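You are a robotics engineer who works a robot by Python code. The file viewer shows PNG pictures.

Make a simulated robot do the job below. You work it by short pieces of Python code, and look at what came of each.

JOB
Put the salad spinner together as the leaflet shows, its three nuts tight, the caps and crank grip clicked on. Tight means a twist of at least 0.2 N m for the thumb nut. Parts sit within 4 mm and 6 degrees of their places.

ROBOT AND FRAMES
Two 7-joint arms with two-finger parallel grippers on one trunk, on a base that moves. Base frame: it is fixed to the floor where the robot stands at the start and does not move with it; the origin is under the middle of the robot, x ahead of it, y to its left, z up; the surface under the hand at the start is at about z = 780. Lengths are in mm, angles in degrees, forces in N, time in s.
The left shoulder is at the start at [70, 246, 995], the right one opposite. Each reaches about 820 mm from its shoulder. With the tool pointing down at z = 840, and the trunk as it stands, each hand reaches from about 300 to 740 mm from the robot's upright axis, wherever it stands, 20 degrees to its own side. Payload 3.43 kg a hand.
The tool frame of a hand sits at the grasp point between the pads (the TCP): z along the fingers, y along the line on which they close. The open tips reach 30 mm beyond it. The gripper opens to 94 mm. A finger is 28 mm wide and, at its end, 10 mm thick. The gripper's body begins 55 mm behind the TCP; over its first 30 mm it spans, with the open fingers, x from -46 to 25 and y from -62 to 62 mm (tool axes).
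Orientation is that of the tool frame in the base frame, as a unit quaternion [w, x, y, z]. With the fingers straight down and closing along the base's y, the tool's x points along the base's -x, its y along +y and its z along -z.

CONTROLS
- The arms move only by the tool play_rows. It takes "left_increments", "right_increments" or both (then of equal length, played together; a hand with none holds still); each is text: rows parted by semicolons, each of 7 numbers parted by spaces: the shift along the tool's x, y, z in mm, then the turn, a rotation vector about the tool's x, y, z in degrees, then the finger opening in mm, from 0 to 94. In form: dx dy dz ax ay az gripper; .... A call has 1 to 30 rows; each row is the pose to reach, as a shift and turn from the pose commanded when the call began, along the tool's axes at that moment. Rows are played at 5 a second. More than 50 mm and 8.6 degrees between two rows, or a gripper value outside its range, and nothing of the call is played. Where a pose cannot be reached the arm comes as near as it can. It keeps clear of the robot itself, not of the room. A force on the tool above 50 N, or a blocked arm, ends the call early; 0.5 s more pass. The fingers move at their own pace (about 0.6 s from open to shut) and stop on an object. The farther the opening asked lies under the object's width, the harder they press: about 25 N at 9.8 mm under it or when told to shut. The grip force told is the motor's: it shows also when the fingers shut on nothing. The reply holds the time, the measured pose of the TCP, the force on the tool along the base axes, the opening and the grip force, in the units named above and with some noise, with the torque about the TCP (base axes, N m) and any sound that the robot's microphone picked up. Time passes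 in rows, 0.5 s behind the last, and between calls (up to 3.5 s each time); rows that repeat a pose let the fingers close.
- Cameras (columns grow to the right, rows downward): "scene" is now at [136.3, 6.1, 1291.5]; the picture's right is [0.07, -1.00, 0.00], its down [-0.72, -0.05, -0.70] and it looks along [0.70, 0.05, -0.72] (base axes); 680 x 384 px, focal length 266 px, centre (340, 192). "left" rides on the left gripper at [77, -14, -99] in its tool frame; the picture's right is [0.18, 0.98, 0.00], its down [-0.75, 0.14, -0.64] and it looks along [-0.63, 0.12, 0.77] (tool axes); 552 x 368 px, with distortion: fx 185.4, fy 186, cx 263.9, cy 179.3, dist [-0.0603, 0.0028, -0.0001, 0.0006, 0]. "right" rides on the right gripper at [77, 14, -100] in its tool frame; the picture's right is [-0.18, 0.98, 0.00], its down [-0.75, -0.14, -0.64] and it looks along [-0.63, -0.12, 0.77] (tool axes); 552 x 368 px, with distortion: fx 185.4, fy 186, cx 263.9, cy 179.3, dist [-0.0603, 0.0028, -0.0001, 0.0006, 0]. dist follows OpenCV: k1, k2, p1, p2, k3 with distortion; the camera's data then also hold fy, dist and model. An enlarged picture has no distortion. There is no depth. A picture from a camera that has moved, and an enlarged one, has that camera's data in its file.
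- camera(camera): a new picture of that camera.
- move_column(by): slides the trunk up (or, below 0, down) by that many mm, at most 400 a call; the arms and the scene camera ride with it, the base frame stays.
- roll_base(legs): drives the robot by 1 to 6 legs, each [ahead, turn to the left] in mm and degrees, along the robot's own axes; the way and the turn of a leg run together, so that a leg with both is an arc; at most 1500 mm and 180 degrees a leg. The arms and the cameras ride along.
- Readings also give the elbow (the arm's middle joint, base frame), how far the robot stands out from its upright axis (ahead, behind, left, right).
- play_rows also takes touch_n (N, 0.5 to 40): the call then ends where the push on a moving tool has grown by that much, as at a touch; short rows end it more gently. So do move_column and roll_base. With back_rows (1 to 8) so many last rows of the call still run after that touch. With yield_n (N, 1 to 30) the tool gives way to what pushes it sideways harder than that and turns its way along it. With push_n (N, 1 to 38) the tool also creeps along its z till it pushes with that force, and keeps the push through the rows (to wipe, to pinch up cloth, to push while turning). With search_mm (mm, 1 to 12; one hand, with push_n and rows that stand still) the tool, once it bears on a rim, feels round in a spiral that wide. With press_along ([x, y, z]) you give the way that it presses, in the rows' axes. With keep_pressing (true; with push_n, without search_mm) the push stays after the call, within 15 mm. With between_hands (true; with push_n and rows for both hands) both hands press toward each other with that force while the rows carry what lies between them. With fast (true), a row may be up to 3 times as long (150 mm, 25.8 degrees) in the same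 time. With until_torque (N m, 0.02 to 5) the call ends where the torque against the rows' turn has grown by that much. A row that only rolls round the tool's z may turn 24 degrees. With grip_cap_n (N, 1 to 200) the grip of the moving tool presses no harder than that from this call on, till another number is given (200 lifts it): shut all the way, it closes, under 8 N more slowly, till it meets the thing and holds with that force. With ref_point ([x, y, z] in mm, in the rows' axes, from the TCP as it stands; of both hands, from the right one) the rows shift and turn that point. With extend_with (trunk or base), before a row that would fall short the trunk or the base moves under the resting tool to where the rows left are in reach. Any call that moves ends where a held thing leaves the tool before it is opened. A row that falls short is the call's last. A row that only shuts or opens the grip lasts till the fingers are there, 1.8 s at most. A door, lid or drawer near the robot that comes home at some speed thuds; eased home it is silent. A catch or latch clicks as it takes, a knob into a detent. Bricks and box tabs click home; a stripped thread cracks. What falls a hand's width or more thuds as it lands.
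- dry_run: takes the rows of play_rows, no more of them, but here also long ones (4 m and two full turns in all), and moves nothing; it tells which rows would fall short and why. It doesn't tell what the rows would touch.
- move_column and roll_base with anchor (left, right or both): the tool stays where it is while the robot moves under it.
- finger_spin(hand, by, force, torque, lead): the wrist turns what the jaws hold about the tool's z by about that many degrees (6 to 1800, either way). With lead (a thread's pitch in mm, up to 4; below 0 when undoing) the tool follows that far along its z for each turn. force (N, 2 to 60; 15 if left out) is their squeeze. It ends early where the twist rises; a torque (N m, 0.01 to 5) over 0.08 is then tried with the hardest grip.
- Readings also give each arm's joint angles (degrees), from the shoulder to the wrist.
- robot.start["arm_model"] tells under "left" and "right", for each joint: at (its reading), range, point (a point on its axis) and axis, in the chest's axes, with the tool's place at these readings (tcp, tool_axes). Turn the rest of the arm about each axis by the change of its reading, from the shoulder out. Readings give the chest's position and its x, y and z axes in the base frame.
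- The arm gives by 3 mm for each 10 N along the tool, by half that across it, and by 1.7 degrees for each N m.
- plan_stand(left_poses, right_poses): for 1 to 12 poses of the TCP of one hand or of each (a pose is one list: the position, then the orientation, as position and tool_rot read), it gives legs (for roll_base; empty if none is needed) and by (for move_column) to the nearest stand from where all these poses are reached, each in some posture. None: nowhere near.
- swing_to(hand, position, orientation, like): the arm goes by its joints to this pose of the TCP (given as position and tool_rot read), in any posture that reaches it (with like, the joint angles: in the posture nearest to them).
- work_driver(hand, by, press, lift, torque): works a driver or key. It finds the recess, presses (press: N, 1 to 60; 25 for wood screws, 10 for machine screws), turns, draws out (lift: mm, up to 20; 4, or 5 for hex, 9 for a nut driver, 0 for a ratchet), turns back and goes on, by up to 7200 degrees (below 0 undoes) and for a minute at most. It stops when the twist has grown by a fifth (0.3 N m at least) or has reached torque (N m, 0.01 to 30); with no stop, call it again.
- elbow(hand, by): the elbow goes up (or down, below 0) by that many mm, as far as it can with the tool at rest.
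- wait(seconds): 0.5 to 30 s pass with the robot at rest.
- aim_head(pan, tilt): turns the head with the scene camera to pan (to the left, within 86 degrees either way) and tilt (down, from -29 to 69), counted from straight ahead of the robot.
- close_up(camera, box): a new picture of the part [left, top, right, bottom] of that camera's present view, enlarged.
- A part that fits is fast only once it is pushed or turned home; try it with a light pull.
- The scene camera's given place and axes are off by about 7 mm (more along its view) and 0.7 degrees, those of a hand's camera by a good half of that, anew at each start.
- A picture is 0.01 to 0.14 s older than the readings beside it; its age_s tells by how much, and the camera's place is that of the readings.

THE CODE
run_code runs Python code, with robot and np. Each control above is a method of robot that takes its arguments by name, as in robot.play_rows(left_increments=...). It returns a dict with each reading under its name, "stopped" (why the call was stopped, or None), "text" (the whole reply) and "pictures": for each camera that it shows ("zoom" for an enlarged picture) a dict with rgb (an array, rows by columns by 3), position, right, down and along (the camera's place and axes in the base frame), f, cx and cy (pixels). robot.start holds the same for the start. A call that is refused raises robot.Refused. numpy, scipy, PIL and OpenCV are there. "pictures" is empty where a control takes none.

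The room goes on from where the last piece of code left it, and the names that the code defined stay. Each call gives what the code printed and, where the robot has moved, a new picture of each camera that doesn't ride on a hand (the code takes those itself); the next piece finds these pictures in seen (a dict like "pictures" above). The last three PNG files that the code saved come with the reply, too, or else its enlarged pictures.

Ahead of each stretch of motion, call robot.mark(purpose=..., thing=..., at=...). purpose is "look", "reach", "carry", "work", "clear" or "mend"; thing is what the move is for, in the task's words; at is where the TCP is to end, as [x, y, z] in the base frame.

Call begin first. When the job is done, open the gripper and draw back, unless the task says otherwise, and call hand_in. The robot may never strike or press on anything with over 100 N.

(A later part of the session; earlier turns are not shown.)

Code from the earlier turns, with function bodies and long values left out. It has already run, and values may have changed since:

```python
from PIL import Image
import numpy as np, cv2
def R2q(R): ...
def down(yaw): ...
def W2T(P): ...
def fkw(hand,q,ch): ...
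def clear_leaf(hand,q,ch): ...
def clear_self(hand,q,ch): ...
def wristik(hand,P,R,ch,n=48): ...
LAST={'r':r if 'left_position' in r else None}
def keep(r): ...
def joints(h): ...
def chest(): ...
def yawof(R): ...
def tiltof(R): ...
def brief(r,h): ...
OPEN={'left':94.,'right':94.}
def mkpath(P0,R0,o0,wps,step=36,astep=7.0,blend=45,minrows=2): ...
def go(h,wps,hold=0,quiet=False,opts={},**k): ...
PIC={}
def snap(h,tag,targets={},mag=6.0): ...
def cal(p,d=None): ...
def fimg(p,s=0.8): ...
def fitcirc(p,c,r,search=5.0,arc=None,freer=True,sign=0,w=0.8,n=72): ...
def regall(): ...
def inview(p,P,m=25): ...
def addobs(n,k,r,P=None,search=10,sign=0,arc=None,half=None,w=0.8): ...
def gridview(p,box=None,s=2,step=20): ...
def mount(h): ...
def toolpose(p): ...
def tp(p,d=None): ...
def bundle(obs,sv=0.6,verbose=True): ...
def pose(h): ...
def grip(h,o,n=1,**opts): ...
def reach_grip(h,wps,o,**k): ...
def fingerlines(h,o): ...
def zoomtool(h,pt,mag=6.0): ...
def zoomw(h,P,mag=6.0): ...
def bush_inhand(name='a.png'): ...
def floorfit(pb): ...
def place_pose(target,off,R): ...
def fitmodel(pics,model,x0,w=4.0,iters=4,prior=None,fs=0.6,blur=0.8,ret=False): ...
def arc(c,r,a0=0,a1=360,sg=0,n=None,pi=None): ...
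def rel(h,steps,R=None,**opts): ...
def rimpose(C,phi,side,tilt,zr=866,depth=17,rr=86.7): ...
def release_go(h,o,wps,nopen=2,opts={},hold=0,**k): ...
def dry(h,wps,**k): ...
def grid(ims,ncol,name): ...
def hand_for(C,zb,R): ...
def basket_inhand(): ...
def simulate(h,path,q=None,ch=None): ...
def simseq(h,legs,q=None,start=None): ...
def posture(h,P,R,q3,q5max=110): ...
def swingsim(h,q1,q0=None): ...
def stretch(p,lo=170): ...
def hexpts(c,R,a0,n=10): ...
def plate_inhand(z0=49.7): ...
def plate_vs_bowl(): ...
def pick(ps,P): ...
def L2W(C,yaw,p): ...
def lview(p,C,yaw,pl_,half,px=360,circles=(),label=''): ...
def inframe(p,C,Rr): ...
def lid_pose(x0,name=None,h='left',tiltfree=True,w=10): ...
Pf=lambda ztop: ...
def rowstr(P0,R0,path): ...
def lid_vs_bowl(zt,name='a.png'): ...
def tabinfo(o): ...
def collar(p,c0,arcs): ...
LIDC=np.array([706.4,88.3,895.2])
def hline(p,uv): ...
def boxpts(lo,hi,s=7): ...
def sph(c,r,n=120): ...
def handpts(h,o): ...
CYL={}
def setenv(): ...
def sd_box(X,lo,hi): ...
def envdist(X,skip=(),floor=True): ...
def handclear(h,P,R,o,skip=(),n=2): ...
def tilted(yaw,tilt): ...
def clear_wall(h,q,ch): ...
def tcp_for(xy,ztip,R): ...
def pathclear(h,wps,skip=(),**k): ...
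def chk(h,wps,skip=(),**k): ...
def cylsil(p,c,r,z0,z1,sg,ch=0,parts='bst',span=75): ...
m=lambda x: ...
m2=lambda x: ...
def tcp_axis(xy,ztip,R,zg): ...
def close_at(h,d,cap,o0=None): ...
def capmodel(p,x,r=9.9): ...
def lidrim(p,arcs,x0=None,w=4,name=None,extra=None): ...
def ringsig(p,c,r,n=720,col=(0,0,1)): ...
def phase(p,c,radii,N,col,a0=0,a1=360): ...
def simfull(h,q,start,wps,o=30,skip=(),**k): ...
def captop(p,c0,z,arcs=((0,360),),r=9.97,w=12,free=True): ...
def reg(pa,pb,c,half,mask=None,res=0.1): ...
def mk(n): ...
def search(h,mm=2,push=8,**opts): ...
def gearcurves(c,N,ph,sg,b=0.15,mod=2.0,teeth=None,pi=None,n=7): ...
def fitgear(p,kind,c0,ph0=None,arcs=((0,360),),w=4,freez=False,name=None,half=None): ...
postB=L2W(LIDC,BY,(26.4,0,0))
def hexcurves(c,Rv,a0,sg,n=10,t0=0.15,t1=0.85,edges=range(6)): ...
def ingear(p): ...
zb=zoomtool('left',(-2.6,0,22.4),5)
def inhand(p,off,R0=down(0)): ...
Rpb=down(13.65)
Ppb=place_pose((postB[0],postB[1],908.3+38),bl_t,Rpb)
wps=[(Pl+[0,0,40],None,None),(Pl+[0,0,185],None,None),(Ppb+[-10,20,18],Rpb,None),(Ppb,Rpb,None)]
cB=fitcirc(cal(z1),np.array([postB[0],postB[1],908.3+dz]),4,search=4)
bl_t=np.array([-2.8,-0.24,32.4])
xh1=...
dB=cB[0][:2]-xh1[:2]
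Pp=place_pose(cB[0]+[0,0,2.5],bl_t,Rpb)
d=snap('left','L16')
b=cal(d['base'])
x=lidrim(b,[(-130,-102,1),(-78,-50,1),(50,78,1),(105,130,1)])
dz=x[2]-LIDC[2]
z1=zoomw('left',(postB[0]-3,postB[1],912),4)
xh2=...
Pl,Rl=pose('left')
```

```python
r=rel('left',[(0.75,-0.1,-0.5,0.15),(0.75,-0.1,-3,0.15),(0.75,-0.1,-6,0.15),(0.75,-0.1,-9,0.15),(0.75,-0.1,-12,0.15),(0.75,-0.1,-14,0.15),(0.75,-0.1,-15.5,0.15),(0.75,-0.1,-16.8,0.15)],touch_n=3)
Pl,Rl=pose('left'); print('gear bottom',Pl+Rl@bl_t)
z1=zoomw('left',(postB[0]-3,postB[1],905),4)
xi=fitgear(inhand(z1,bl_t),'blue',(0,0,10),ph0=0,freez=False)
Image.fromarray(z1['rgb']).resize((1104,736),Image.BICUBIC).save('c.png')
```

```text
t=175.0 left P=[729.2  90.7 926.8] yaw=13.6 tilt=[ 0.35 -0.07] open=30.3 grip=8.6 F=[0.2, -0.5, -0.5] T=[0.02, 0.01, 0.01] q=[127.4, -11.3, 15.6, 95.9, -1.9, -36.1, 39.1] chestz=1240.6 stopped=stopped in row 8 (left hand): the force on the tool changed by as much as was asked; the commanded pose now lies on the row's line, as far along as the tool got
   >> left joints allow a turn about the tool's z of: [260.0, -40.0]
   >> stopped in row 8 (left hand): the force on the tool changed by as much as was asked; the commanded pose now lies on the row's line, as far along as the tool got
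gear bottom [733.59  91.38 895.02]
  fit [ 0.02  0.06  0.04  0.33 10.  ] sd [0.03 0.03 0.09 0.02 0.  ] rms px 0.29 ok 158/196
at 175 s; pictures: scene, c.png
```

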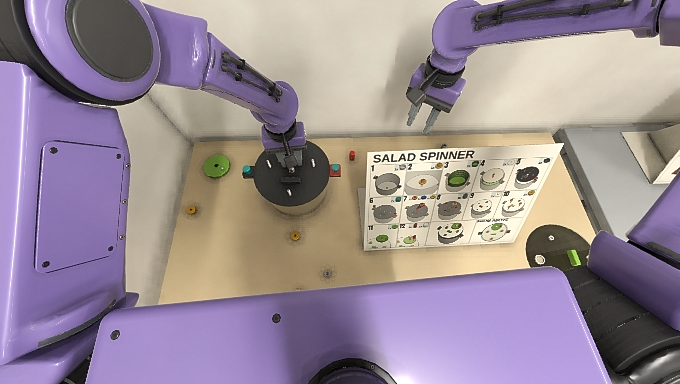

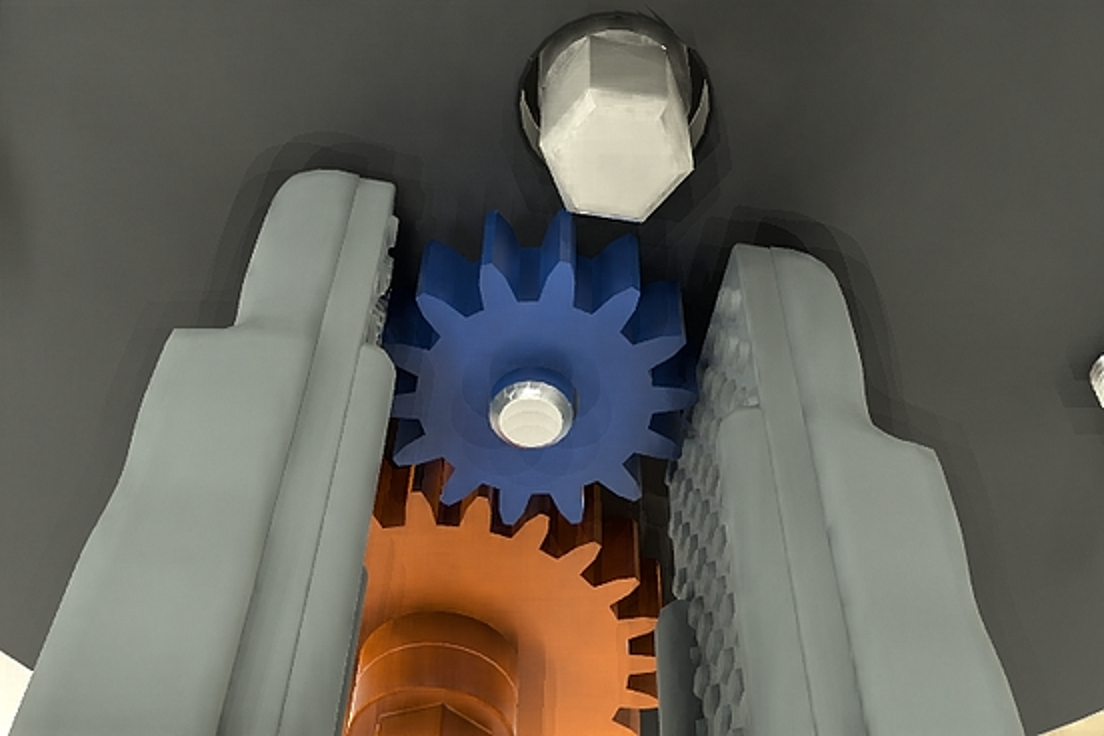

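```python
del CYL['postB']; CYL['blue']=(postB[0],postB[1],16,895,905.5); CYL['postB']=(postB[0],postB[1],4,895,908.5)
Pl,Rl=pose('left')
for yy in (27.3,-32.7):
    Ry=down(yy); Pgy=np.array([408.3,32,812.4])-4*np.array([np.cos(np.radians(yy)),np.sin(np.radians(yy)),0])
    for wps in ([(Pl+[0,0,45],None,40),((600,75,975),None,None),((480,45,900),Ry,None),(Pgy+[0,0,45],Ry,None),(Pgy,None,None)],):
        q=simfull('left',joints('left'),(Pl,Rl),wps,o=40,skip=('blue','yellow','postB'),step=36)
    S=sorted([q for q in wristik('left',Pgy,Ry,chest(),n=96) if abs(q[4])<150 and q[5]<=0],key=lambda q:q[2])
    for q in S[::6]: print('   ',q.round(),clear_self('left',q,chest()),clear_wall('left',q,chest()))
```

```text
14 {'leaf': (110, 'body'), 'own': 33, 'wall': 115, 'err': 0.0, 'q': array([107., -22.,  27., 136.,  26.,  40.,   3.])} body (48.6, 'orPin', 932) fingers (5.0, 'orange', 932)
    [ 103.  -16.   28.  136. -129.  -45. -163.] 61 188
    [  64.   34.   52.  136. -118.  -89.  159.] 63 33
    [  46.   42.   68.  136. -120.  -99.  151.] 63 5
    [  29.   46.   82.  136. -123. -106.  144.] 63 -4
    [  12.   46.   98.  136. -126. -111.  137.] 63 -1
    [  -5.   42.  112.  136. -131. -115.  128.] 63 14
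17 {'leaf': (110, 'body'), 'own': 38, 'wall': 115, 'err': 0.0, 'q': array([ 102.,  -12.,   27.,  136., -128.,  -47.,  134.])} body (48.6, 'orPin', 932) fingers (5.0, 'orange', 932)
    [ 101.  -11.   28.  136. -128.  -47.  133.] 65 188
    [  76.   26.   42.  136. -119.  -79.  105.] 82 67
    [  58.   39.   58.  136. -119.  -93.   95.] 82 16
    [  41.   45.   72.  136. -121. -101.   88.] 82 -3
    [  24.   47.   88.  136. -124. -107.   81.] 82 -7
    [   7.   46.  102.  136. -128. -112.   74.] 82 -1
    [ -10.   41.  118.  136. -133. -115.   64.] 82 18
at 175 s; pictures: none, as the robot has not moved
```

```python
for yy in (27.3,-32.7):
    Ry=down(yy); Pgy=np.array([408.3,32,812.4])-4*np.array([np.cos(np.radians(yy)),np.sin(np.radians(yy)),0])
    wps=[(Pl+[0,0,45],None,40),((600,75,975),None,None),((480,45,880),Ry,None),(Pgy+[0,0,40],Ry,None),(Pgy,None,None)]
    chk('left',wps,skip=('blue','yellow','postB'),step=36)
    path=mkpath(Pl,Rl,40,wps,step=36); q=joints('left')
    for i in range(len(path)):
        q=simulate('left',path[i:i+1],q=q)['q']; print('   ',path[i][0].round(),q,clear_self('left',q,chest()))
    P,R,pts,axs=fkw('left',q,chest()); print(pts.round())
```

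```text
(14, {'leaf': (110, 'body'), 'own': 37, 'wall': 115, 'err': 0.0, 'q': array([106., -22.,  27., 136.,  26.,  41.,   2.])}, "left hand would fall short: row 12 (row 12: the arm would meet the robot's body; short by 6.0 mm and 0.0 degrees; another posture of the arm reaches the last pose; with extend_with the robot looks for a place from which the rows are in reach)") ('body', (51.9, 'orPin', 0), 'fingers', (0.7, 'orange', 0))
    [731.  91. 943.] [129. -11.  16.  97.  -1. -38.  39.] 204
    [719.  89. 968.] [135. -10.  17. 101.  -0. -39.  40.] 190
    [685.  85. 973.] [140. -10.  19. 109.  -1. -34.  40.] 169
    [650.  81. 974.] [144. -10.  20. 117.  -2. -30.  40.] 150
    [616.  76. 971.] [147. -11.  22. 124.  -2. -25.  41.] 132
    [584.  71. 960.] [148. -13.  24. 130.  -2. -18.  42.] 116
    [556.  64. 940.] [147. -17.  25. 133.  -1. -11.  44.] 106
    [529.  57. 919.] [144. -21.  27. 136.   0.  -4.  46.] 98
    [502.  51. 898.] [139. -22.  28. 138.  45.   5.   1.] 79
    [473.  44. 880.] [132. -20.  30. 139.  42.  16.   0.] 64
    [441.  37. 866.] [125. -19.  32. 141.  37.  27.   1.] 47
    [412.  32. 849.] [117. -21.  32. 141.  31.  36.   3.] 36
    [405.  30. 825.] [109. -21.  29. 138.  28.  40.   1.] 46
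    [405.  30. 812.] [106. -21.  27. 136.  26.  41.   2.] 55
[[ 301.   87. 1241.]
 [ 287.  155. 1241.]
 [ 369.  140. 1263.]
 [ 567.   94. 1289.]
 [ 530.   65. 1188.]
 [ 402.   31. 1003.]
 [ 401.   31.  948.]]
(16, {'leaf': (111, 'body'), 'own': 44, 'wall': 115, 'err': 0.0, 'q': array([ 101.,  -12.,   27.,  136., -128.,  -47.,  133.])}, 'every row is in reach') ('body', (52.1, 'orPin', 0), 'fingers', (0.7, 'orange', 0))
    [731.  91. 944.] [130. -11.  16.  97.  -1. -38.  39.] 202
    [717.  89. 968.] [135. -10.  17. 101.  -0. -39.  40.] 190
    [682.  85. 973.] [140. -10.  19. 110.  -1. -34.  40.] 168
    [647.  81. 974.] [144. -10.  20. 118.  -2. -29.  40.] 149
    [611.  76. 971.] [147. -11.  22. 125.  -2. -24.  41.] 130
    [588.  71. 962.] [148. -12.  24. 129.  -5. -19.  38.] 119
    [569.  67. 950.] [147. -14.  25. 132.  -9. -15.  34.] 108
    [550.  63. 936.] [146. -16.  26. 134. -13. -10.  31.] 104
    [532.  58. 921.] [144. -19.  27. 136. -17.  -5.  28.] 101
    [514.  54. 907.] [141. -21.  28. 137. -93.  -3.  98.] 87
    [496.  49. 894.] [ 132.  -12.   30.  138. -106.  -18.  107.] 75
    [476.  45. 882.] [ 127.  -11.   31.  139. -114.  -24.  111.] 64
    [444.  40. 867.] [ 119.   -9.   32.  141. -119.  -35.  121.] 49
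    [413.  35. 850.] [ 111.  -10.   31.  141. -123.  -44.  130.] 47
    [405.  34. 825.] [ 104.  -11.   29.  138. -127.  -47.  133.] 56
    [405.  34. 812.] [ 101.  -12.   27.  136. -128.  -47.  133.] 65
[[ 301.   87. 1241.]
 [ 287.  155. 1241.]
 [ 372.  154. 1257.]
 [ 576.  140. 1268.]
 [ 537.  100. 1172.]
 [ 402.   36. 1001.]
 [ 401.   36.  946.]]
at 175 s; pictures: scene
```

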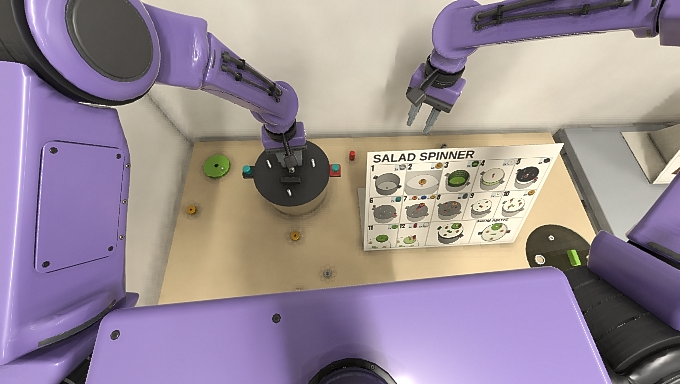

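```python
def trace(h,start,wps,q=None,**k):
    path=mkpath(start[0],start[1],40,wps,**k); q=joints(h) if q is None else q
    for i in range(len(path)):
        s=simulate(h,path[i:i+1],q=q); q=s['q']; print('   ',path[i][0].round(),q,s['own'],s['leaf'],s['wall'],s['err'])
    return q
yy=27.3; Ry=down(yy); Pgy=np.array([408.3,32,812.4])-4*np.array([np.cos(np.radians(yy)),np.sin(np.radians(yy)),0])
wps=[(Pl+[0,0,45],None,40),((585,115,970),None,None),((500,110,860),Ry,None),(Pgy+[8,5,24],Ry,None),(Pgy,None,None)]
chk('left',wps,skip=('blue','yellow','postB','orange'),step=36); trace('left',(Pl,Rl),wps)
print('right option')
Pr,Rr=pose('right')
for yy in (27.3,87.3):
    Ry=down(yy); Pgy=np.array([408.3,32,812.4])-4*np.array([np.cos(np.radians(yy)),np.sin(np.radians(yy)),0])
    wps=[((740,-20,1060),down(0),40),((560,20,990),None,None),((470,25,880),Ry,None),(Pgy+[5,0,30],Ry,None),(Pgy,None,None)]
    trace('right',(Pr,Rr),wps)
```

```text
(15, {'leaf': (122, 'body'), 'own': 51, 'wall': 115, 'err': 0.0, 'q': array([107., -22.,  27., 136.,  26.,  40.,   3.])}, 'every row is in reach') ('body', (51.6, 'orPin', 0), 'fingers', (3.9, 'hex', 0))
    [731.  91. 942.] [129. -11.  16.  97.  -1. -38.  39.] 204 (124, 'body') 115 0.0
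    [720.  93. 966.] [134. -10.  17. 101.  -0. -39.  39.] 192 (122, 'body') 126 0.0
    [688.  98. 972.] [139.  -9.  17. 109.  -1. -34.  38.] 173 (124, 'body') 157 0.0
    [655. 103. 971.] [143.  -8.  17. 117.  -2. -29.  37.] 156 (132, 'body') 188 0.0
    [622. 109. 970.] [146.  -8.  17. 124.  -3. -25.  36.] 140 (144, 'body') 188 0.0
    [590. 113. 962.] [147.  -8.  17. 130.  -5. -18.  35.] 127 (157, 'body') 188 0.0
    [563. 114. 941.] [145. -11.  17. 134.  -5. -11.  36.] 120 (165, 'body') 188 0.0
    [543. 113. 915.] [140. -14.  16. 136.  -5.  -3.  36.] 124 (169, 'body') 188 0.0
    [522. 111. 889.] [135. -16.  15. 137.  -4.   5.  37.] 113 (172, 'body') 188 0.0
    [499. 103. 867.] [130. -20.  16. 137.  -3.  12.  38.] 101 (172, 'body') 188 0.0
    [473.  87. 853.] [125. -20.  19. 138.  11.  19.  23.] 84 (167, 'body') 188 0.0
    [448.  66. 846.] [120. -19.  24. 139.  23.  27.   9.] 67 (163, 'body') 188 0.0
    [424.  45. 838.] [115. -19.  27. 139.  28.  35.   2.] 53 (162, 'body') 188 0.0
    [408.  32. 823.] [110. -22.  28. 137.  27.  39.   3.] 51 (160, 'body') 188 0.0
    [405.  30. 812.] [107. -22.  27. 136.  26.  40.   3.] 56 (158, 'body') 188 0.0
right option
    [ 791. -201. 1047.] [137.  28.  28. 103. -28. -65.  88.] 231 (70, 'body') 87 0.0
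    [ 783. -173. 1049.] [136.  25.  31. 103. -28. -65.  89.] 223 (71, 'body') 92 0.0
    [ 774. -140. 1051.] [135.  21.  34. 103. -28. -65.  89.] 216 (71, 'body') 98 0.0
    [ 764. -107. 1054.] [134.  17.  38. 101. -27. -65.  89.] 209 (72, 'body') 105 0.0
    [ 755.  -74. 1056.] [132.  13.  41.  99. -27. -66.  89.] 205 (72, 'body') 111 0.0
    [ 743.  -42. 1057.] [131.   9.  44.  97. -27. -66.  89.] 201 (71, 'body') 121 0.0
    [ 719.  -18. 1051.] [131.   5.  46.  98. -28. -65.  90.] 194 (65, 'body') 142 0.0
    [ 688.   -9. 1040.] [132.   3.  47. 102. -29. -61.  94.] 182 (56, 'body') 171 0.0
    [ 657.   -2. 1028.] [133.  -0.  47. 106. -31. -57.  98.] 162 (55, 'body') 201 0.0
    [ 626.    5. 1016.] [134.  -3.  49. 109. -32. -53. 102.] 133 (66, 'body') 231 0.0
    [ 594.   12. 1003.] [135.  -7.  50. 112. -34. -49. 106.] 106 (86, 'body') 261 0.0
    [565.  18. 986.] [135. -12.  51. 113. -36. -45. 110.] 85 (104, 'body') 290 0.0
    [539.  21. 964.] [134. -16.  52. 114. -40. -41. 109.] 73 (114, 'body') 312 0.0
    [517.  22. 938.] [132. -21.  51. 114. -45. -37. 108.] 78 (120, 'body') 319 0.0
    [496.  24. 911.] [123. -21.  52. 114. -59. -41. 115.] 64 (125, 'body') 297 0.0
    [473.  25. 887.] [114. -21.  53. 112. -70. -47. 119.] 55 (132, 'body') 279 0.0
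    [447.  27. 866.] [104. -21.  53. 111. -77. -55. 127.] 51 (144, 'body') 268 0.0
    [419.  29. 846.] [ 93. -21.  54. 109. -83. -63. 134.] 54 (126, 'fore') 264 0.0
    [407.  30. 824.] [ 86. -21.  52. 106. -88. -67. 136.] 58 (109, 'fore') 266 0.0
    [405.  30. 812.] [ 84. -22.  51. 105. -89. -66. 136.] 56 (106, 'fore') 269 0.0
    [ 791. -200. 1047.] [137.  28.  28. 103. -28. -65.  88.] 231 (70, 'body') 87 0.0
    [ 782. -171. 1049.] [136.  25.  31. 103. -28. -65.  89.] 223 (71, 'body') 93 0.0
    [ 773. -137. 1051.] [135.  21.  35. 103. -28. -65.  89.] 215 (71, 'body') 99 0.0
    [ 763. -103. 1054.] [133.  17.  38. 101. -27. -65.  89.] 209 (72, 'body') 106 0.0
    [ 754.  -69. 1056.] [132.  12.  41.  99. -27. -66.  89.] 204 (72, 'body') 112 0.0
    [ 740.  -37. 1057.] [131.   8.  44.  97. -27. -66.  89.] 200 (71, 'body') 124 0.0
    [ 713.  -15. 1049.] [131.   4.  46.  99. -28. -64.  91.] 191 (63, 'body') 148 0.0
    [ 681.   -7. 1037.] [132.   2.  47. 103. -29. -60.  95.] 179 (55, 'body') 179 0.0
    [ 648.    0. 1024.] [133.  -1.  48. 107. -31. -55.  99.] 154 (57, 'body') 210 0.0
    [ 616.    8. 1012.] [134.  -5.  49. 110. -33. -51. 103.] 124 (71, 'body') 241 0.0
    [584.  14. 998.] [135.  -9.  50. 112. -34. -47. 107.] 98 (93, 'body') 271 0.0
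    [560.  19. 983.] [135. -12.  51. 114. -36. -44. 108.] 81 (106, 'body') 294 0.0
    [552.  20. 976.] [134. -13.  52. 114. -39. -44. 104.] 75 (108, 'body') 302 0.0
    [544.  21. 969.] [133. -14.  52. 114. -42. -43. 101.] 72 (110, 'body') 305 0.0
    [537.  21. 961.] [131. -14.  53. 114. -45. -43.  97.] 71 (111, 'body') 305 0.0
    [529.  22. 952.] [129. -15.  53. 114. -48. -43.  93.] 73 (113, 'body') 302 0.0
    [522.  22. 944.] [127. -16.  53. 114. -51. -43.  89.] 77 (115, 'body') 299 0.0
    [515.  22. 935.] [126. -17.  53. 114. -54. -43.  85.] 78 (117, 'body') 295 0.0
    [508.  23. 926.] [124. -18.  53. 114. -56. -43.  81.] 72 (120, 'body') 293 0.0
    [501.  23. 918.] [122. -19.  53. 114. -59. -43.  77.] 67 (124, 'body') 292 0.0
    [494.  24. 909.] [121. -20.  53. 113. -62. -43.  73.] 63 (128, 'body') 289 0.0
    [487.  24. 901.] [119. -21.  52. 113. -64. -43.  68.] 60 (132, 'body') 288 0.0
    [479.  24. 893.] [118. -22.  52. 113. -66. -44.  64.] 57 (138, 'body') 288 0.0
    [472.  25. 886.] [115. -22.  52. 112. -69. -45.  60.] 55 (143, 'body') 283 0.0
    [452.  26. 868.] [107. -22.  53. 111. -76. -51.  65.] 52 (153, 'body') 273 0.0
    [423.  27. 847.] [ 96. -22.  53. 109. -83. -60.  73.] 54 (133, 'fore') 267 0.0
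    [410.  28. 825.] [ 88. -22.  52. 107. -87. -64.  75.] 65 (114, 'fore') 267 0.0
    [408.  28. 812.] [ 86. -22.  50. 105. -89. -64.  75.] 72 (108, 'fore') 269 0.0
at 175 s; pictures: scene
```

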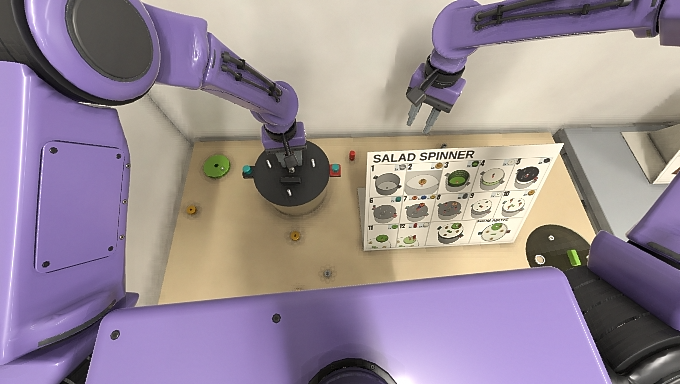

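```python
yy=27.3; Ry=down(yy); Pgy=np.array([408.3,32,812.4])-4*np.array([np.cos(np.radians(yy)),np.sin(np.radians(yy)),0])
wps=[(Pl+[0,0,55],None,40),((585,115,978),None,None),((500,110,862),Ry,None),(Pgy+[3,2,22],Ry,None)]
OPEN['left']=40
ok=chk('left',wps,skip=('blue','yellow','postB'),step=36)
if ok:
    robot.mark(purpose='reach',thing='yellow gear',at=[float(v) for v in Pgy])
    release_go('left',40,wps,nopen=2,hold=1,step=36)
    d=snap('left','L17'); zy=zoomw('left',(408.3,32,790),4.5); d['yellow']=zy
    xy_=fitgear(cal(zy),'yellow',(408.3,32,790),freez=True,name='a.png')
    Image.fromarray(d['base']['rgb']).resize((1104,736)).save('b.png')
    zs=zoomw('scene',(postB[0],postB[1],905)); PIC['S14']={'lid':zs}; Image.fromarray(zs['rgb']).resize((1360,768),Image.BICUBIC).save('c.png')
    print(pose('left')[0])
else: OPEN['left']=0
```

```text
(14, {'leaf': (122, 'body'), 'own': 43, 'wall': 115, 'err': 0.0, 'q': array([112., -21.,  30., 139.,  28.,  38.,   3.])}, 'every row is in reach') ('body', (52.1, 'orPin', 0), 'fingers', (5.0, 'orange', 0))
t=179.4 left P=[648.9 103.6 981.7] yaw=13.3 tilt=[ 0.58 -0.05] open=40.2 grip=0.2 F=[-0.8, 0.4, 0.5] T=[-0.02, 0.01, -0.01] q=[92.8, 44.8, 75.4, 118.9, -67.2, -92.8, 103.8] chestz=1240.5 stopped=stopped in row 8 (left hand): the arm was blocked (forearm on something outside); the commanded pose is now the measured one
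   >> left joints allow a turn about the tool's z of: [290.0, -70.0]
   >> the left forearm leant on something, up to 32 N
   >> stops so far: 1
   >> stopped in row 8 (left hand): the arm was blocked (forearm on something outside); the commanded pose is now the measured one
   leaflet clearance (133, 'body')
  fit [411.3   34.     3.75   0.2  790.  ] sd [9.  9.  9.  0.3 5. ] rms px 0.00 ok 0/168
[649.17 103.6  982.06]
at 179 s; pictures: scene, a.png, b.png, c.png
```

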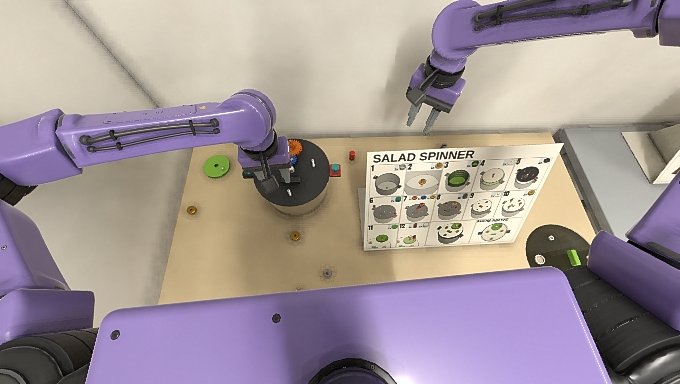

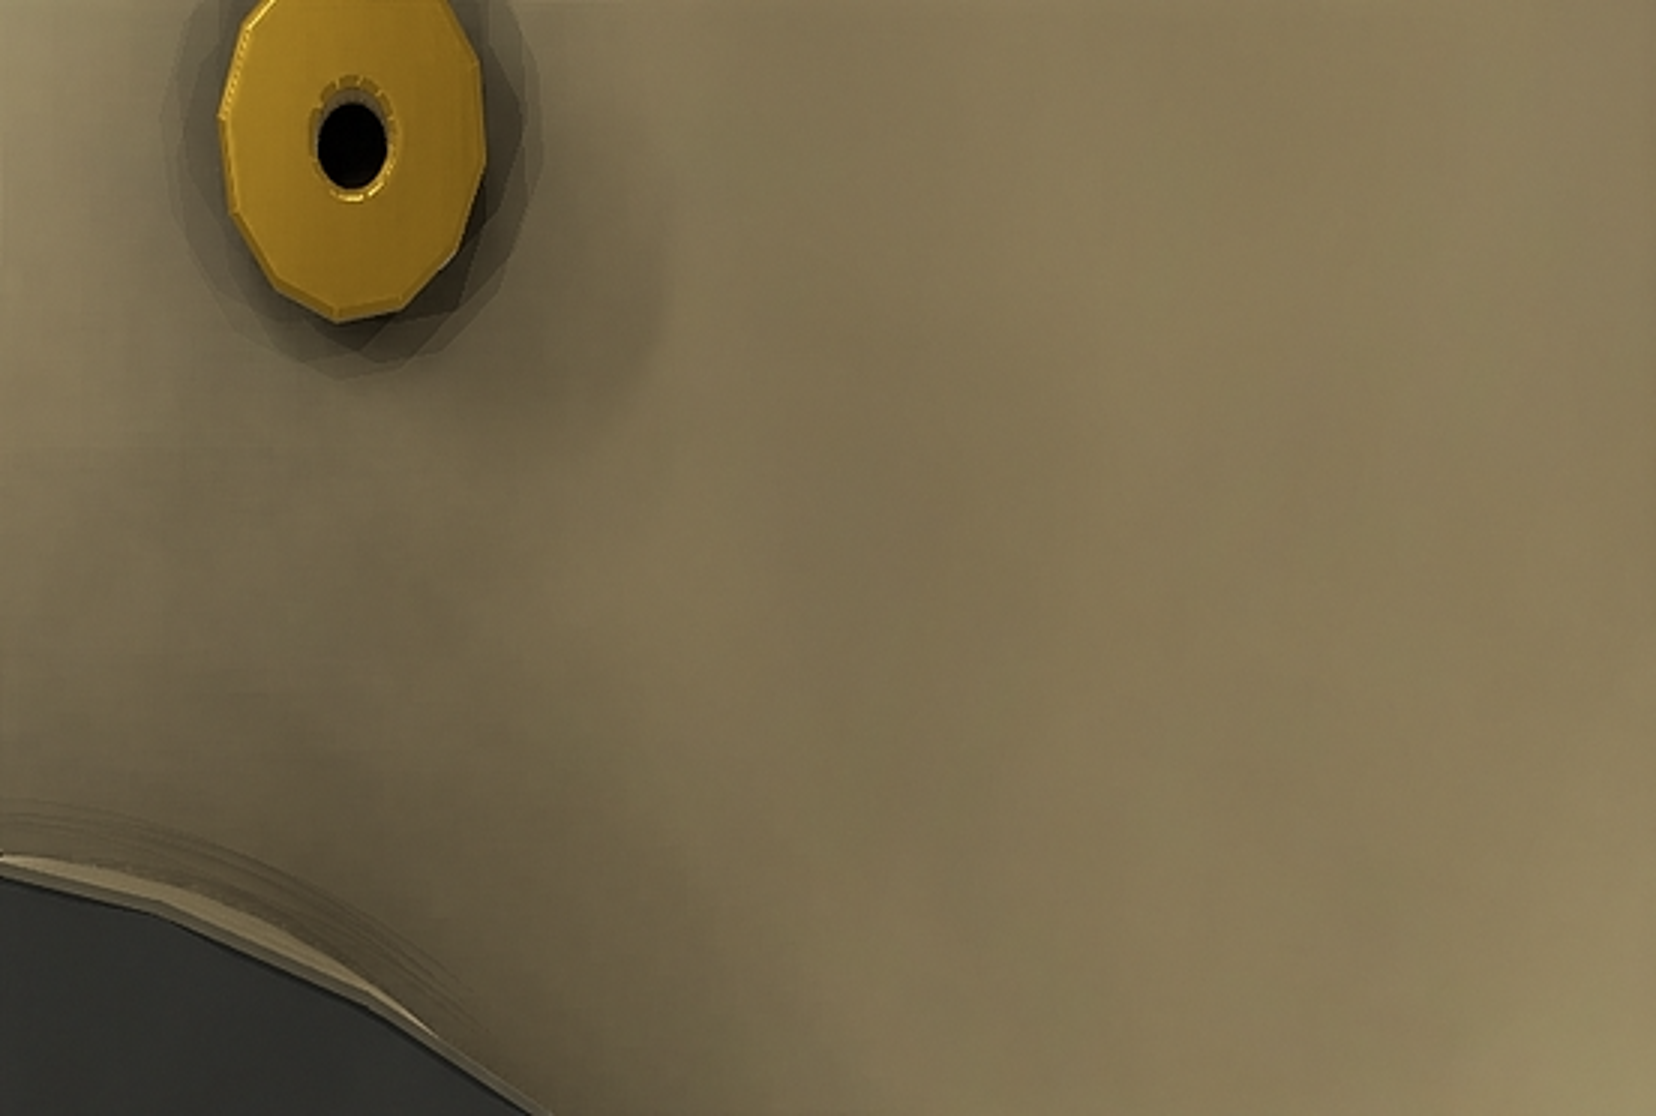

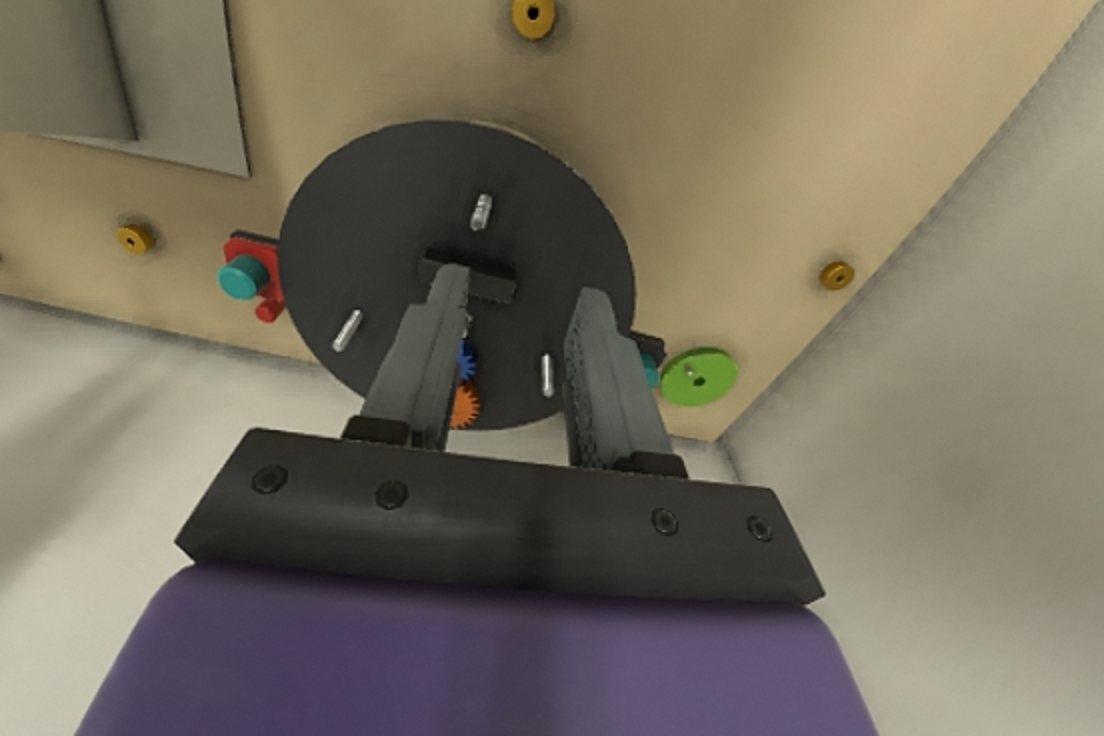

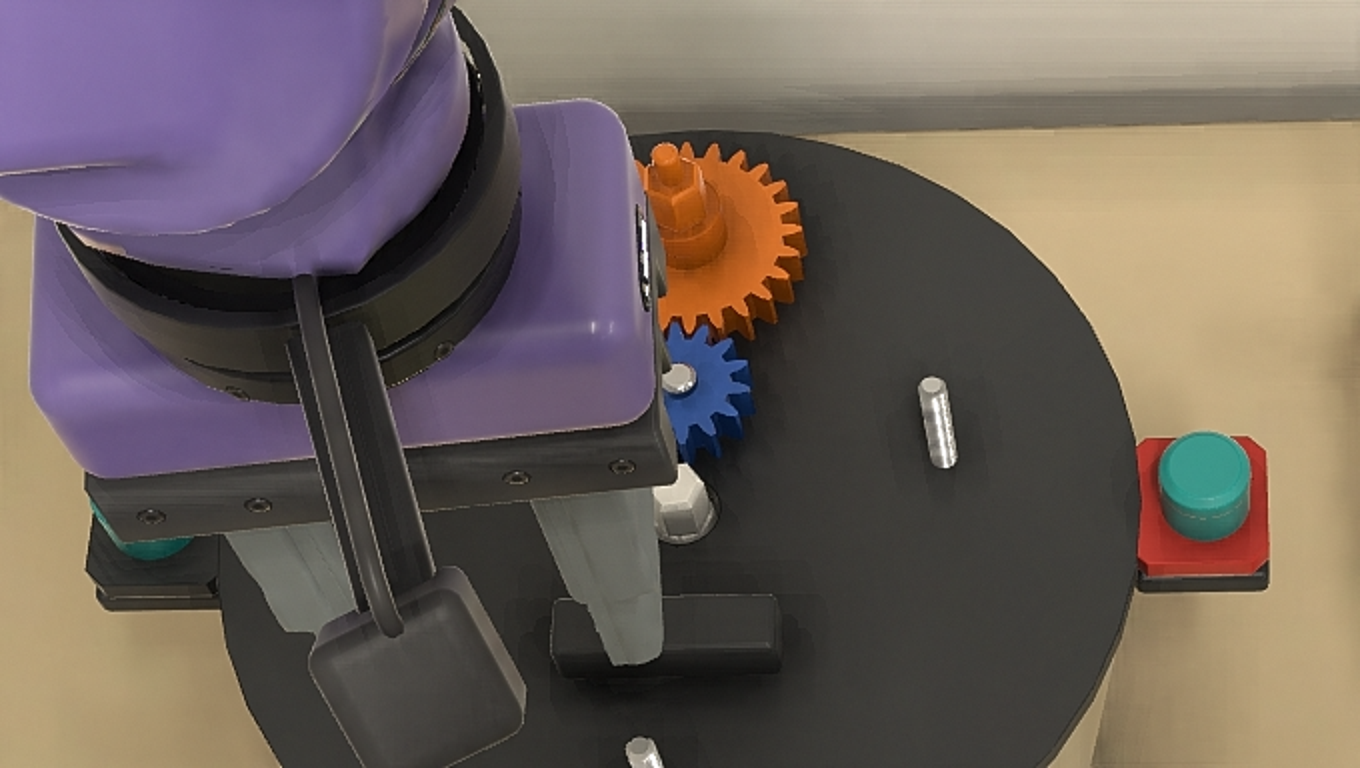

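```python
ch=chest(); ql=joints('left'); print('wall now',clear_wall('left',ql,ch), LAST['r']['left_elbow'] if 'left_elbow' in LAST['r'] else [k for k in LAST['r'] if 'elb' in k])
P,R,pts,axs=fkw('left',ql,ch); print(pts.round(), [W2T(p).round() for p in pts[2:5]])
for h,yaws in (('left',(-32.7,-92.7)),('right',(27.3,87.3,-32.7))):
  for yy in yaws:
    Ry=down(yy); Pgy=np.array([408.3,32,812.4])-4*np.array([np.cos(np.radians(yy)),np.sin(np.radians(yy)),0])
    S=sorted([q for q in wristik(h,Pgy+[0,0,22],Ry,ch,n=96) if abs(q[4])<150 and q[5]<=0],key=lambda q:q[2])
    print(h,yy)
    for q in S[:14:2]: print('   ',q.round(),clear_self(h,q,ch),clear_wall(h,q,ch),clear_leaf(h,q,ch))
```

```text
wall now -7 [472.3, 385.9, 1247.5]
[[ 301.   87. 1241.]
 [ 287.  155. 1241.]
 [ 335.  227. 1244.]
 [ 471.  380. 1244.]
 [ 545.  301. 1220.]
 [ 647.  103. 1172.]
 [ 648.  103. 1117.]] [array([ 364.,  176., 1244.]), array([ 522.,  307., 1244.]), array([ 583.,  218., 1220.])]
left -32.7
    [ 106.  -10.   30.  140. -125.  -47.  132.] 50 189 (192, 'body')
    [  93.   10.   35.  140. -118.  -65.  116.] 60 138 (192, 'body')
    [  84.   21.   40.  140. -116.  -75.  109.] 60 88 (192, 'body')
    [  77.   28.   45.  140. -115.  -83.  105.] 60 57 (192, 'body')
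    [  70.   33.   50.  140. -115.  -88.  102.] 60 35 (192, 'body')
    [  64.   37.   55.  140. -116.  -93.   99.] 60 20 (192, 'body')
    [  58.   40.   60.  140. -116.  -97.   96.] 60 10 (192, 'body')
left -92.7
    [ 105.   -8.   30.  139. -124.  -48.   69.] 54 189 (171, 'body')
    [  93.   11.   35.  139. -117.  -65.   55.] 61 133 (171, 'body')
    [  85.   22.   40.  139. -116.  -75.   48.] 61 85 (171, 'body')
    [  78.   29.   45.  139. -115.  -82.   44.] 61 54 (171, 'body')
    [  71.   34.   50.  139. -115.  -88.   41.] 61 34 (171, 'body')
    [  65.   38.   55.  139. -115.  -92.   38.] 61 19 (171, 'body')
    [  59.   41.   60.  139. -116.  -96.   35.] 61 9 (171, 'body')
right 27.3
    [ 84. -18.  55. 107. -88. -72. 136.] 56 263 (104, 'fore')
    [ 72. -11.  60. 107. -91. -85. 137.] 56 263 (64, 'upper')
    [ 63.  -7.  65. 107. -94. -96. 136.] 56 275 (46, 'upper')
    [  54.   -3.   70.  107.  -96. -105.  135.] 56 295 (45, 'upper')
    [  46.   -0.   75.  107.  -99. -112.  134.] 56 315 (51, 'upper')
    [  38.    1.   80.  107. -102. -119.  132.] 56 315 (63, 'upper')
    [  30.    2.   85.  107. -105. -125.  130.] 56 315 (79, 'upper')
right 87.3
    [ 91. -22.  52. 108. -85. -63.  76.] 56 268 (123, 'fore')
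    [ 78. -14.  58. 108. -90. -79.  76.] 61 259 (82, 'upper')
    [ 68.  -8.  62. 108. -93. -90.  76.] 61 267 (51, 'upper')
    [  59.   -4.   68.  108.  -95. -100.   75.] 61 283 (44, 'upper')
    [  50.   -1.   72.  108.  -98. -108.   74.] 61 304 (46, 'upper')
    [  43.    1.   78.  108. -100. -116.   73.] 61 330 (55, 'upper')
    [  35.    3.   82.  108. -103. -122.   71.] 61 330 (69, 'upper')
right -32.7
    [  84.  -19.   55.  107.  -87.  -71. -164.] 60 264 (106, 'fore')
    [  73.  -12.   60.  107.  -91.  -85. -164.] 60 264 (66, 'upper')
    [  63.   -7.   65.  107.  -93.  -95. -164.] 60 276 (47, 'upper')
    [  54.   -4.   70.  107.  -96. -104. -165.] 60 287 (46, 'upper')
    [  46.   -1.   75.  107.  -99. -112. -166.] 60 287 (51, 'upper')
    [  38.    1.   80.  107. -102. -119. -168.] 60 287 (63, 'upper')
    [  31.    2.   85.  107. -105. -125. -170.] 60 287 (78, 'upper')
at 179 s; pictures: none, as the robot has not moved
```

```python
def swingchk(h,q1,q0=None,o=40,skip=(),n=11,verbose=True):
    q0=joints(h) if q0 is None else np.array(q0,float); ch=chest(); out=[]
    for s in np.linspace(0,1,n):
        q=q0+(np.array(q1)-q0)*s; P,R,_,_=fkw(h,q,ch); b_,f_=handclear(h,P,R,o,skip,n=1)
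        if verbose: print('  ',P.round(),'leaf',clear_leaf(h,q,ch)[0],'own',clear_self(h,q,ch),'wall',clear_wall(h,q,ch),tiltof(R).round(),round(yawof(R)),b_[0],f_[0])
def posture2(h,P,R,q3,q5max=150):
    o=[q for q in wristik(h,P,R,chest(),n=240) if abs(q[4])<q5max and q[5]<=0]
    return min(o,key=lambda q:abs(q[2]-q3))
yy=-32.7; Ry=down(yy); Pgy=np.array([408.3,32,812.4])-4*np.array([np.cos(np.radians(yy)),np.sin(np.radians(yy)),0])
qy=posture2('left',Pgy+[0,0,22],Ry,34); print(qy.round())
swingchk('left',qy,skip=('yellow',))
simfull('left',qy,(Pgy+[0,0,22],Ry),[(Pgy,None,None)],skip=('yellow',))
```

```text
[  95.    7.   34.  140. -118.  -63.  118.]
   [649. 103. 982.] leaf 133 own 176 wall -7 [ 1. -0.] 13 (111.3, 'studN') (27.0, 'studN')
   [633.  84. 961.] leaf 114 own 162 wall 7 [1. 2.] 9 (89.6, 'studN') (12.0, 'studN')
   [615.  67. 940.] leaf 101 own 151 wall 21 [2. 3.] 5 (70.6, 'studN') (9.4, 'studN')
   [594.  52. 921.] leaf 93 own 143 wall 37 [3. 3.] 1 (55.7, 'studN') (-2.4, 'bowl')
   [571.  40. 904.] leaf 92 own 126 wall 52 [4. 3.] -4 (52.1, 'studN') (16.3, 'bowl')
   [546.  31. 887.] leaf 97 own 105 wall 68 [5. 3.] -9 (59.3, 'bowl') (40.3, 'bowl')
   [520.  25. 873.] leaf 108 own 88 wall 84 [5. 3.] -14 (64.1, 'bowl') (53.2, 'nutC')
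   [492.  22. 860.] leaf 125 own 75 wall 101 [4. 2.] -18 (79.7, 'bowl') (40.4, 'spacer')
   [464.  22. 849.] leaf 145 own 66 wall 118 [3. 1.] -23 (102.1, 'bowl') (28.0, 'spacer')
   [434.  26. 841.] leaf 167 own 62 wall 134 [2. 0.] -28 (103.0, 'spacer') (38.9, 'spacer')
   [405.  34. 834.] leaf 192 own 60 wall 151 [ 0. -0.] -33 (106.6, 'spacer') (68.4, 'spacer')
3 {'leaf': (184, 'body'), 'own': 65, 'wall': 152, 'err': 0.0, 'q': array([  91.,    7.,   32.,  136., -121.,  -62.,  118.])} body (86.0, 'spacer', 812) fingers (68.1, 'spacer', 812)
at 179 s; pictures: none, as the robot has not moved
```

```python
Pv=np.array([540,70,960.]); Rv=down(-10)
for q3 in (34,38):
    qv=posture2('left',Pv,Rv,q3); print(qv.round())
    swingchk('left',qv,n=7); print(); swingchk('left',qy,qv,skip=('yellow',),n=7)
```

```text
[136.  14.  34. 138. -69. -39.  83.]
   [649. 103. 982.] leaf 133 own 176 wall -7 [ 1. -0.] 13 (111.3, 'studN') (27.0, 'studN')
   [631.  66. 984.] leaf 106 own 150 wall 12 [ 1. -2.] 7 (112.4, 'studN') (28.0, 'studN')
   [609.  43. 982.] leaf 97 own 126 wall 32 [ 1. -3.] 1 (103.7, 'leaflet') (26.6, 'studN')
   [587.  32. 976.] leaf 102 own 107 wall 53 [ 0. -4.] -4 (103.6, 'studN') (38.5, 'studN')
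   [567.  35. 969.] leaf 114 own 94 wall 75 [-0. -3.] -8 (101.5, 'studN') (47.0, 'bowl')
   [551.  48. 963.] leaf 131 own 87 wall 98 [-0. -2.] -10 (103.4, 'studN') (49.9, 'bowl')
   [540.  70. 960.] leaf 151 own 83 wall 121 [0. 0.] -10 (104.9, 'studN') (56.1, 'bowl')

   [540.  70. 960.] leaf 151 own 83 wall 121 [0. 0.] -10 (104.9, 'studN') (56.1, 'bowl')
   [519.  75. 932.] leaf 156 own 90 wall 126 [-2.  3.] -14 (89.3, 'studN') (65.5, 'bowl')
   [497.  77. 906.] leaf 162 own 83 wall 130 [-3.  5.] -18 (86.8, 'bowl') (83.1, 'bowl')
   [476.  74. 884.] leaf 168 own 72 wall 135 [-3.  6.] -22 (86.3, 'bowl') (81.8, 'nutC')
   [454.  66. 864.] leaf 174 own 64 wall 140 [-2.  5.] -26 (100.0, 'bowl') (72.3, 'spacer')
   [430.  52. 847.] leaf 182 own 60 wall 146 [-1.  3.] -30 (110.5, 'spacer') (63.9, 'spacer')
   [405.  34. 834.] leaf 192 own 60 wall 151 [ 0. -0.] -33 (106.6, 'spacer') (68.4, 'spacer')
[130.  22.  38. 138. -73. -49.  88.]
   [649. 103. 982.] leaf 133 own 176 wall -7 [ 1. -0.] 13 (111.3, 'studN') (27.0, 'studN')
   [633.  75. 983.] leaf 113 own 153 wall 7 [ 1. -1.] 8 (111.5, 'studN') (29.6, 'studN')
   [614.  57. 980.] leaf 105 own 132 wall 21 [ 1. -2.] 2 (108.6, 'studN') (24.5, 'studN')
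   [594.  47. 975.] leaf 108 own 115 wall 36 [ 1. -2.] -2 (104.5, 'studN') (29.6, 'studN')
   [574.  47. 970.] leaf 118 own 101 wall 52 [ 1. -2.] -6 (102.5, 'studN') (42.7, 'studN')
   [556.  55. 964.] leaf 133 own 91 wall 68 [ 0. -1.] -8 (104.0, 'studN') (47.7, 'bowl')
   [540.  70. 960.] leaf 151 own 83 wall 84 [0. 0.] -10 (104.9, 'studN') (56.1, 'bowl')

   [540.  70. 960.] leaf 151 own 83 wall 84 [0. 0.] -10 (104.9, 'studN') (56.1, 'bowl')
   [522.  74. 932.] leaf 154 own 92 wall 95 [-1.  3.] -14 (88.8, 'studN') (62.2, 'bowl')
   [502.  74. 907.] leaf 158 own 82 wall 105 [-1.  5.] -17 (86.6, 'bowl') (78.8, 'bowl')
   [481.  70. 884.] leaf 164 own 71 wall 117 [-1.  5.] -21 (85.0, 'bowl') (78.2, 'nutC')
   [458.  62. 864.] leaf 171 own 63 wall 128 [-1.  5.] -25 (98.2, 'bowl') (68.3, 'spacer')
   [433.  50. 847.] leaf 180 own 60 wall 140 [-0.  3.] -29 (110.0, 'spacer') (60.3, 'spacer')
   [405.  34. 834.] leaf 192 own 60 wall 151 [ 0. -0.] -33 (106.6, 'spacer') (68.4, 'spacer')
at 179 s; pictures: none, as the robot has not moved
```

```python
def swing(h,P,R,q):
    r=keep(robot.swing_to(hand=h,position=[float(v) for v in P],orientation=[float(v) for v in R2q(R)],like=[float(v) for v in q])); brief(r,h)
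    qq=joints(h); print('   wall',clear_wall(h,qq,chest()),'leaf',clear_leaf(h,qq,chest())); return r
Pv=np.array([540,70,965.]); qv=posture2('left',Pv,Rv,34)
robot.mark(purpose='mend',thing='left elbow off the wall, on the way to the yellow gear',at=[float(v) for v in Pv])
swing('left',Pv,Rv,qv); OPEN['left']=40
swingchk('left',qy,skip=('yellow',),n=7)
zs=zoomw('scene',(postB[0],postB[1],905)); PIC['S14']={'lid':zs}; Image.fromarray(zs['rgb']).resize((1360,768),Image.BICUBIC).save('c.png')
d=snap('left','L17'); Image.fromarray(d['base']['rgb']).resize((1104,736)).save('b.png')
```

```text
t=181.2 left P=[540.6  69.7 965.1] yaw=-10.2 tilt=[ 0.1  -0.12] open=40.2 grip=0.0 F=[0.4, -0.2, 0.5] T=[0.0, 0.04, 0.02] q=[139.0, 11.5, 33.0, 138.6, -65.4, -34.9, 79.2] chestz=1239.9 stopped=None
   >> stops so far: 1
   wall 135 leaf (153, 'body')
   [540.  70. 965.] leaf 153 own 79 wall 135 [ 0. -0.] -10 (110.0, 'studN') (59.5, 'bowl')
   [517.  76. 936.] leaf 158 own 86 wall 137 [-2.  3.] -14 (92.8, 'studN') (67.5, 'bowl')
   [496.  79. 910.] leaf 164 own 82 wall 140 [-3.  6.] -19 (89.5, 'bowl') (85.1, 'bowl')
   [474.  76. 886.] leaf 170 own 71 wall 142 [-3.  6.] -23 (87.7, 'bowl') (85.1, 'nutC')
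   [453.  68. 865.] leaf 176 own 63 wall 145 [-3.  6.] -27 (100.4, 'bowl') (75.2, 'spacer')
   [430.  54. 847.] leaf 183 own 60 wall 148 [-1.  4.] -30 (110.8, 'spacer') (65.6, 'spacer')
   [406.  34. 834.] leaf 192 own 60 wall 151 [ 0. -0.] -33 (105.9, 'spacer') (68.0, 'spacer')
at 181 s; pictures: scene, c.png, b.png
```

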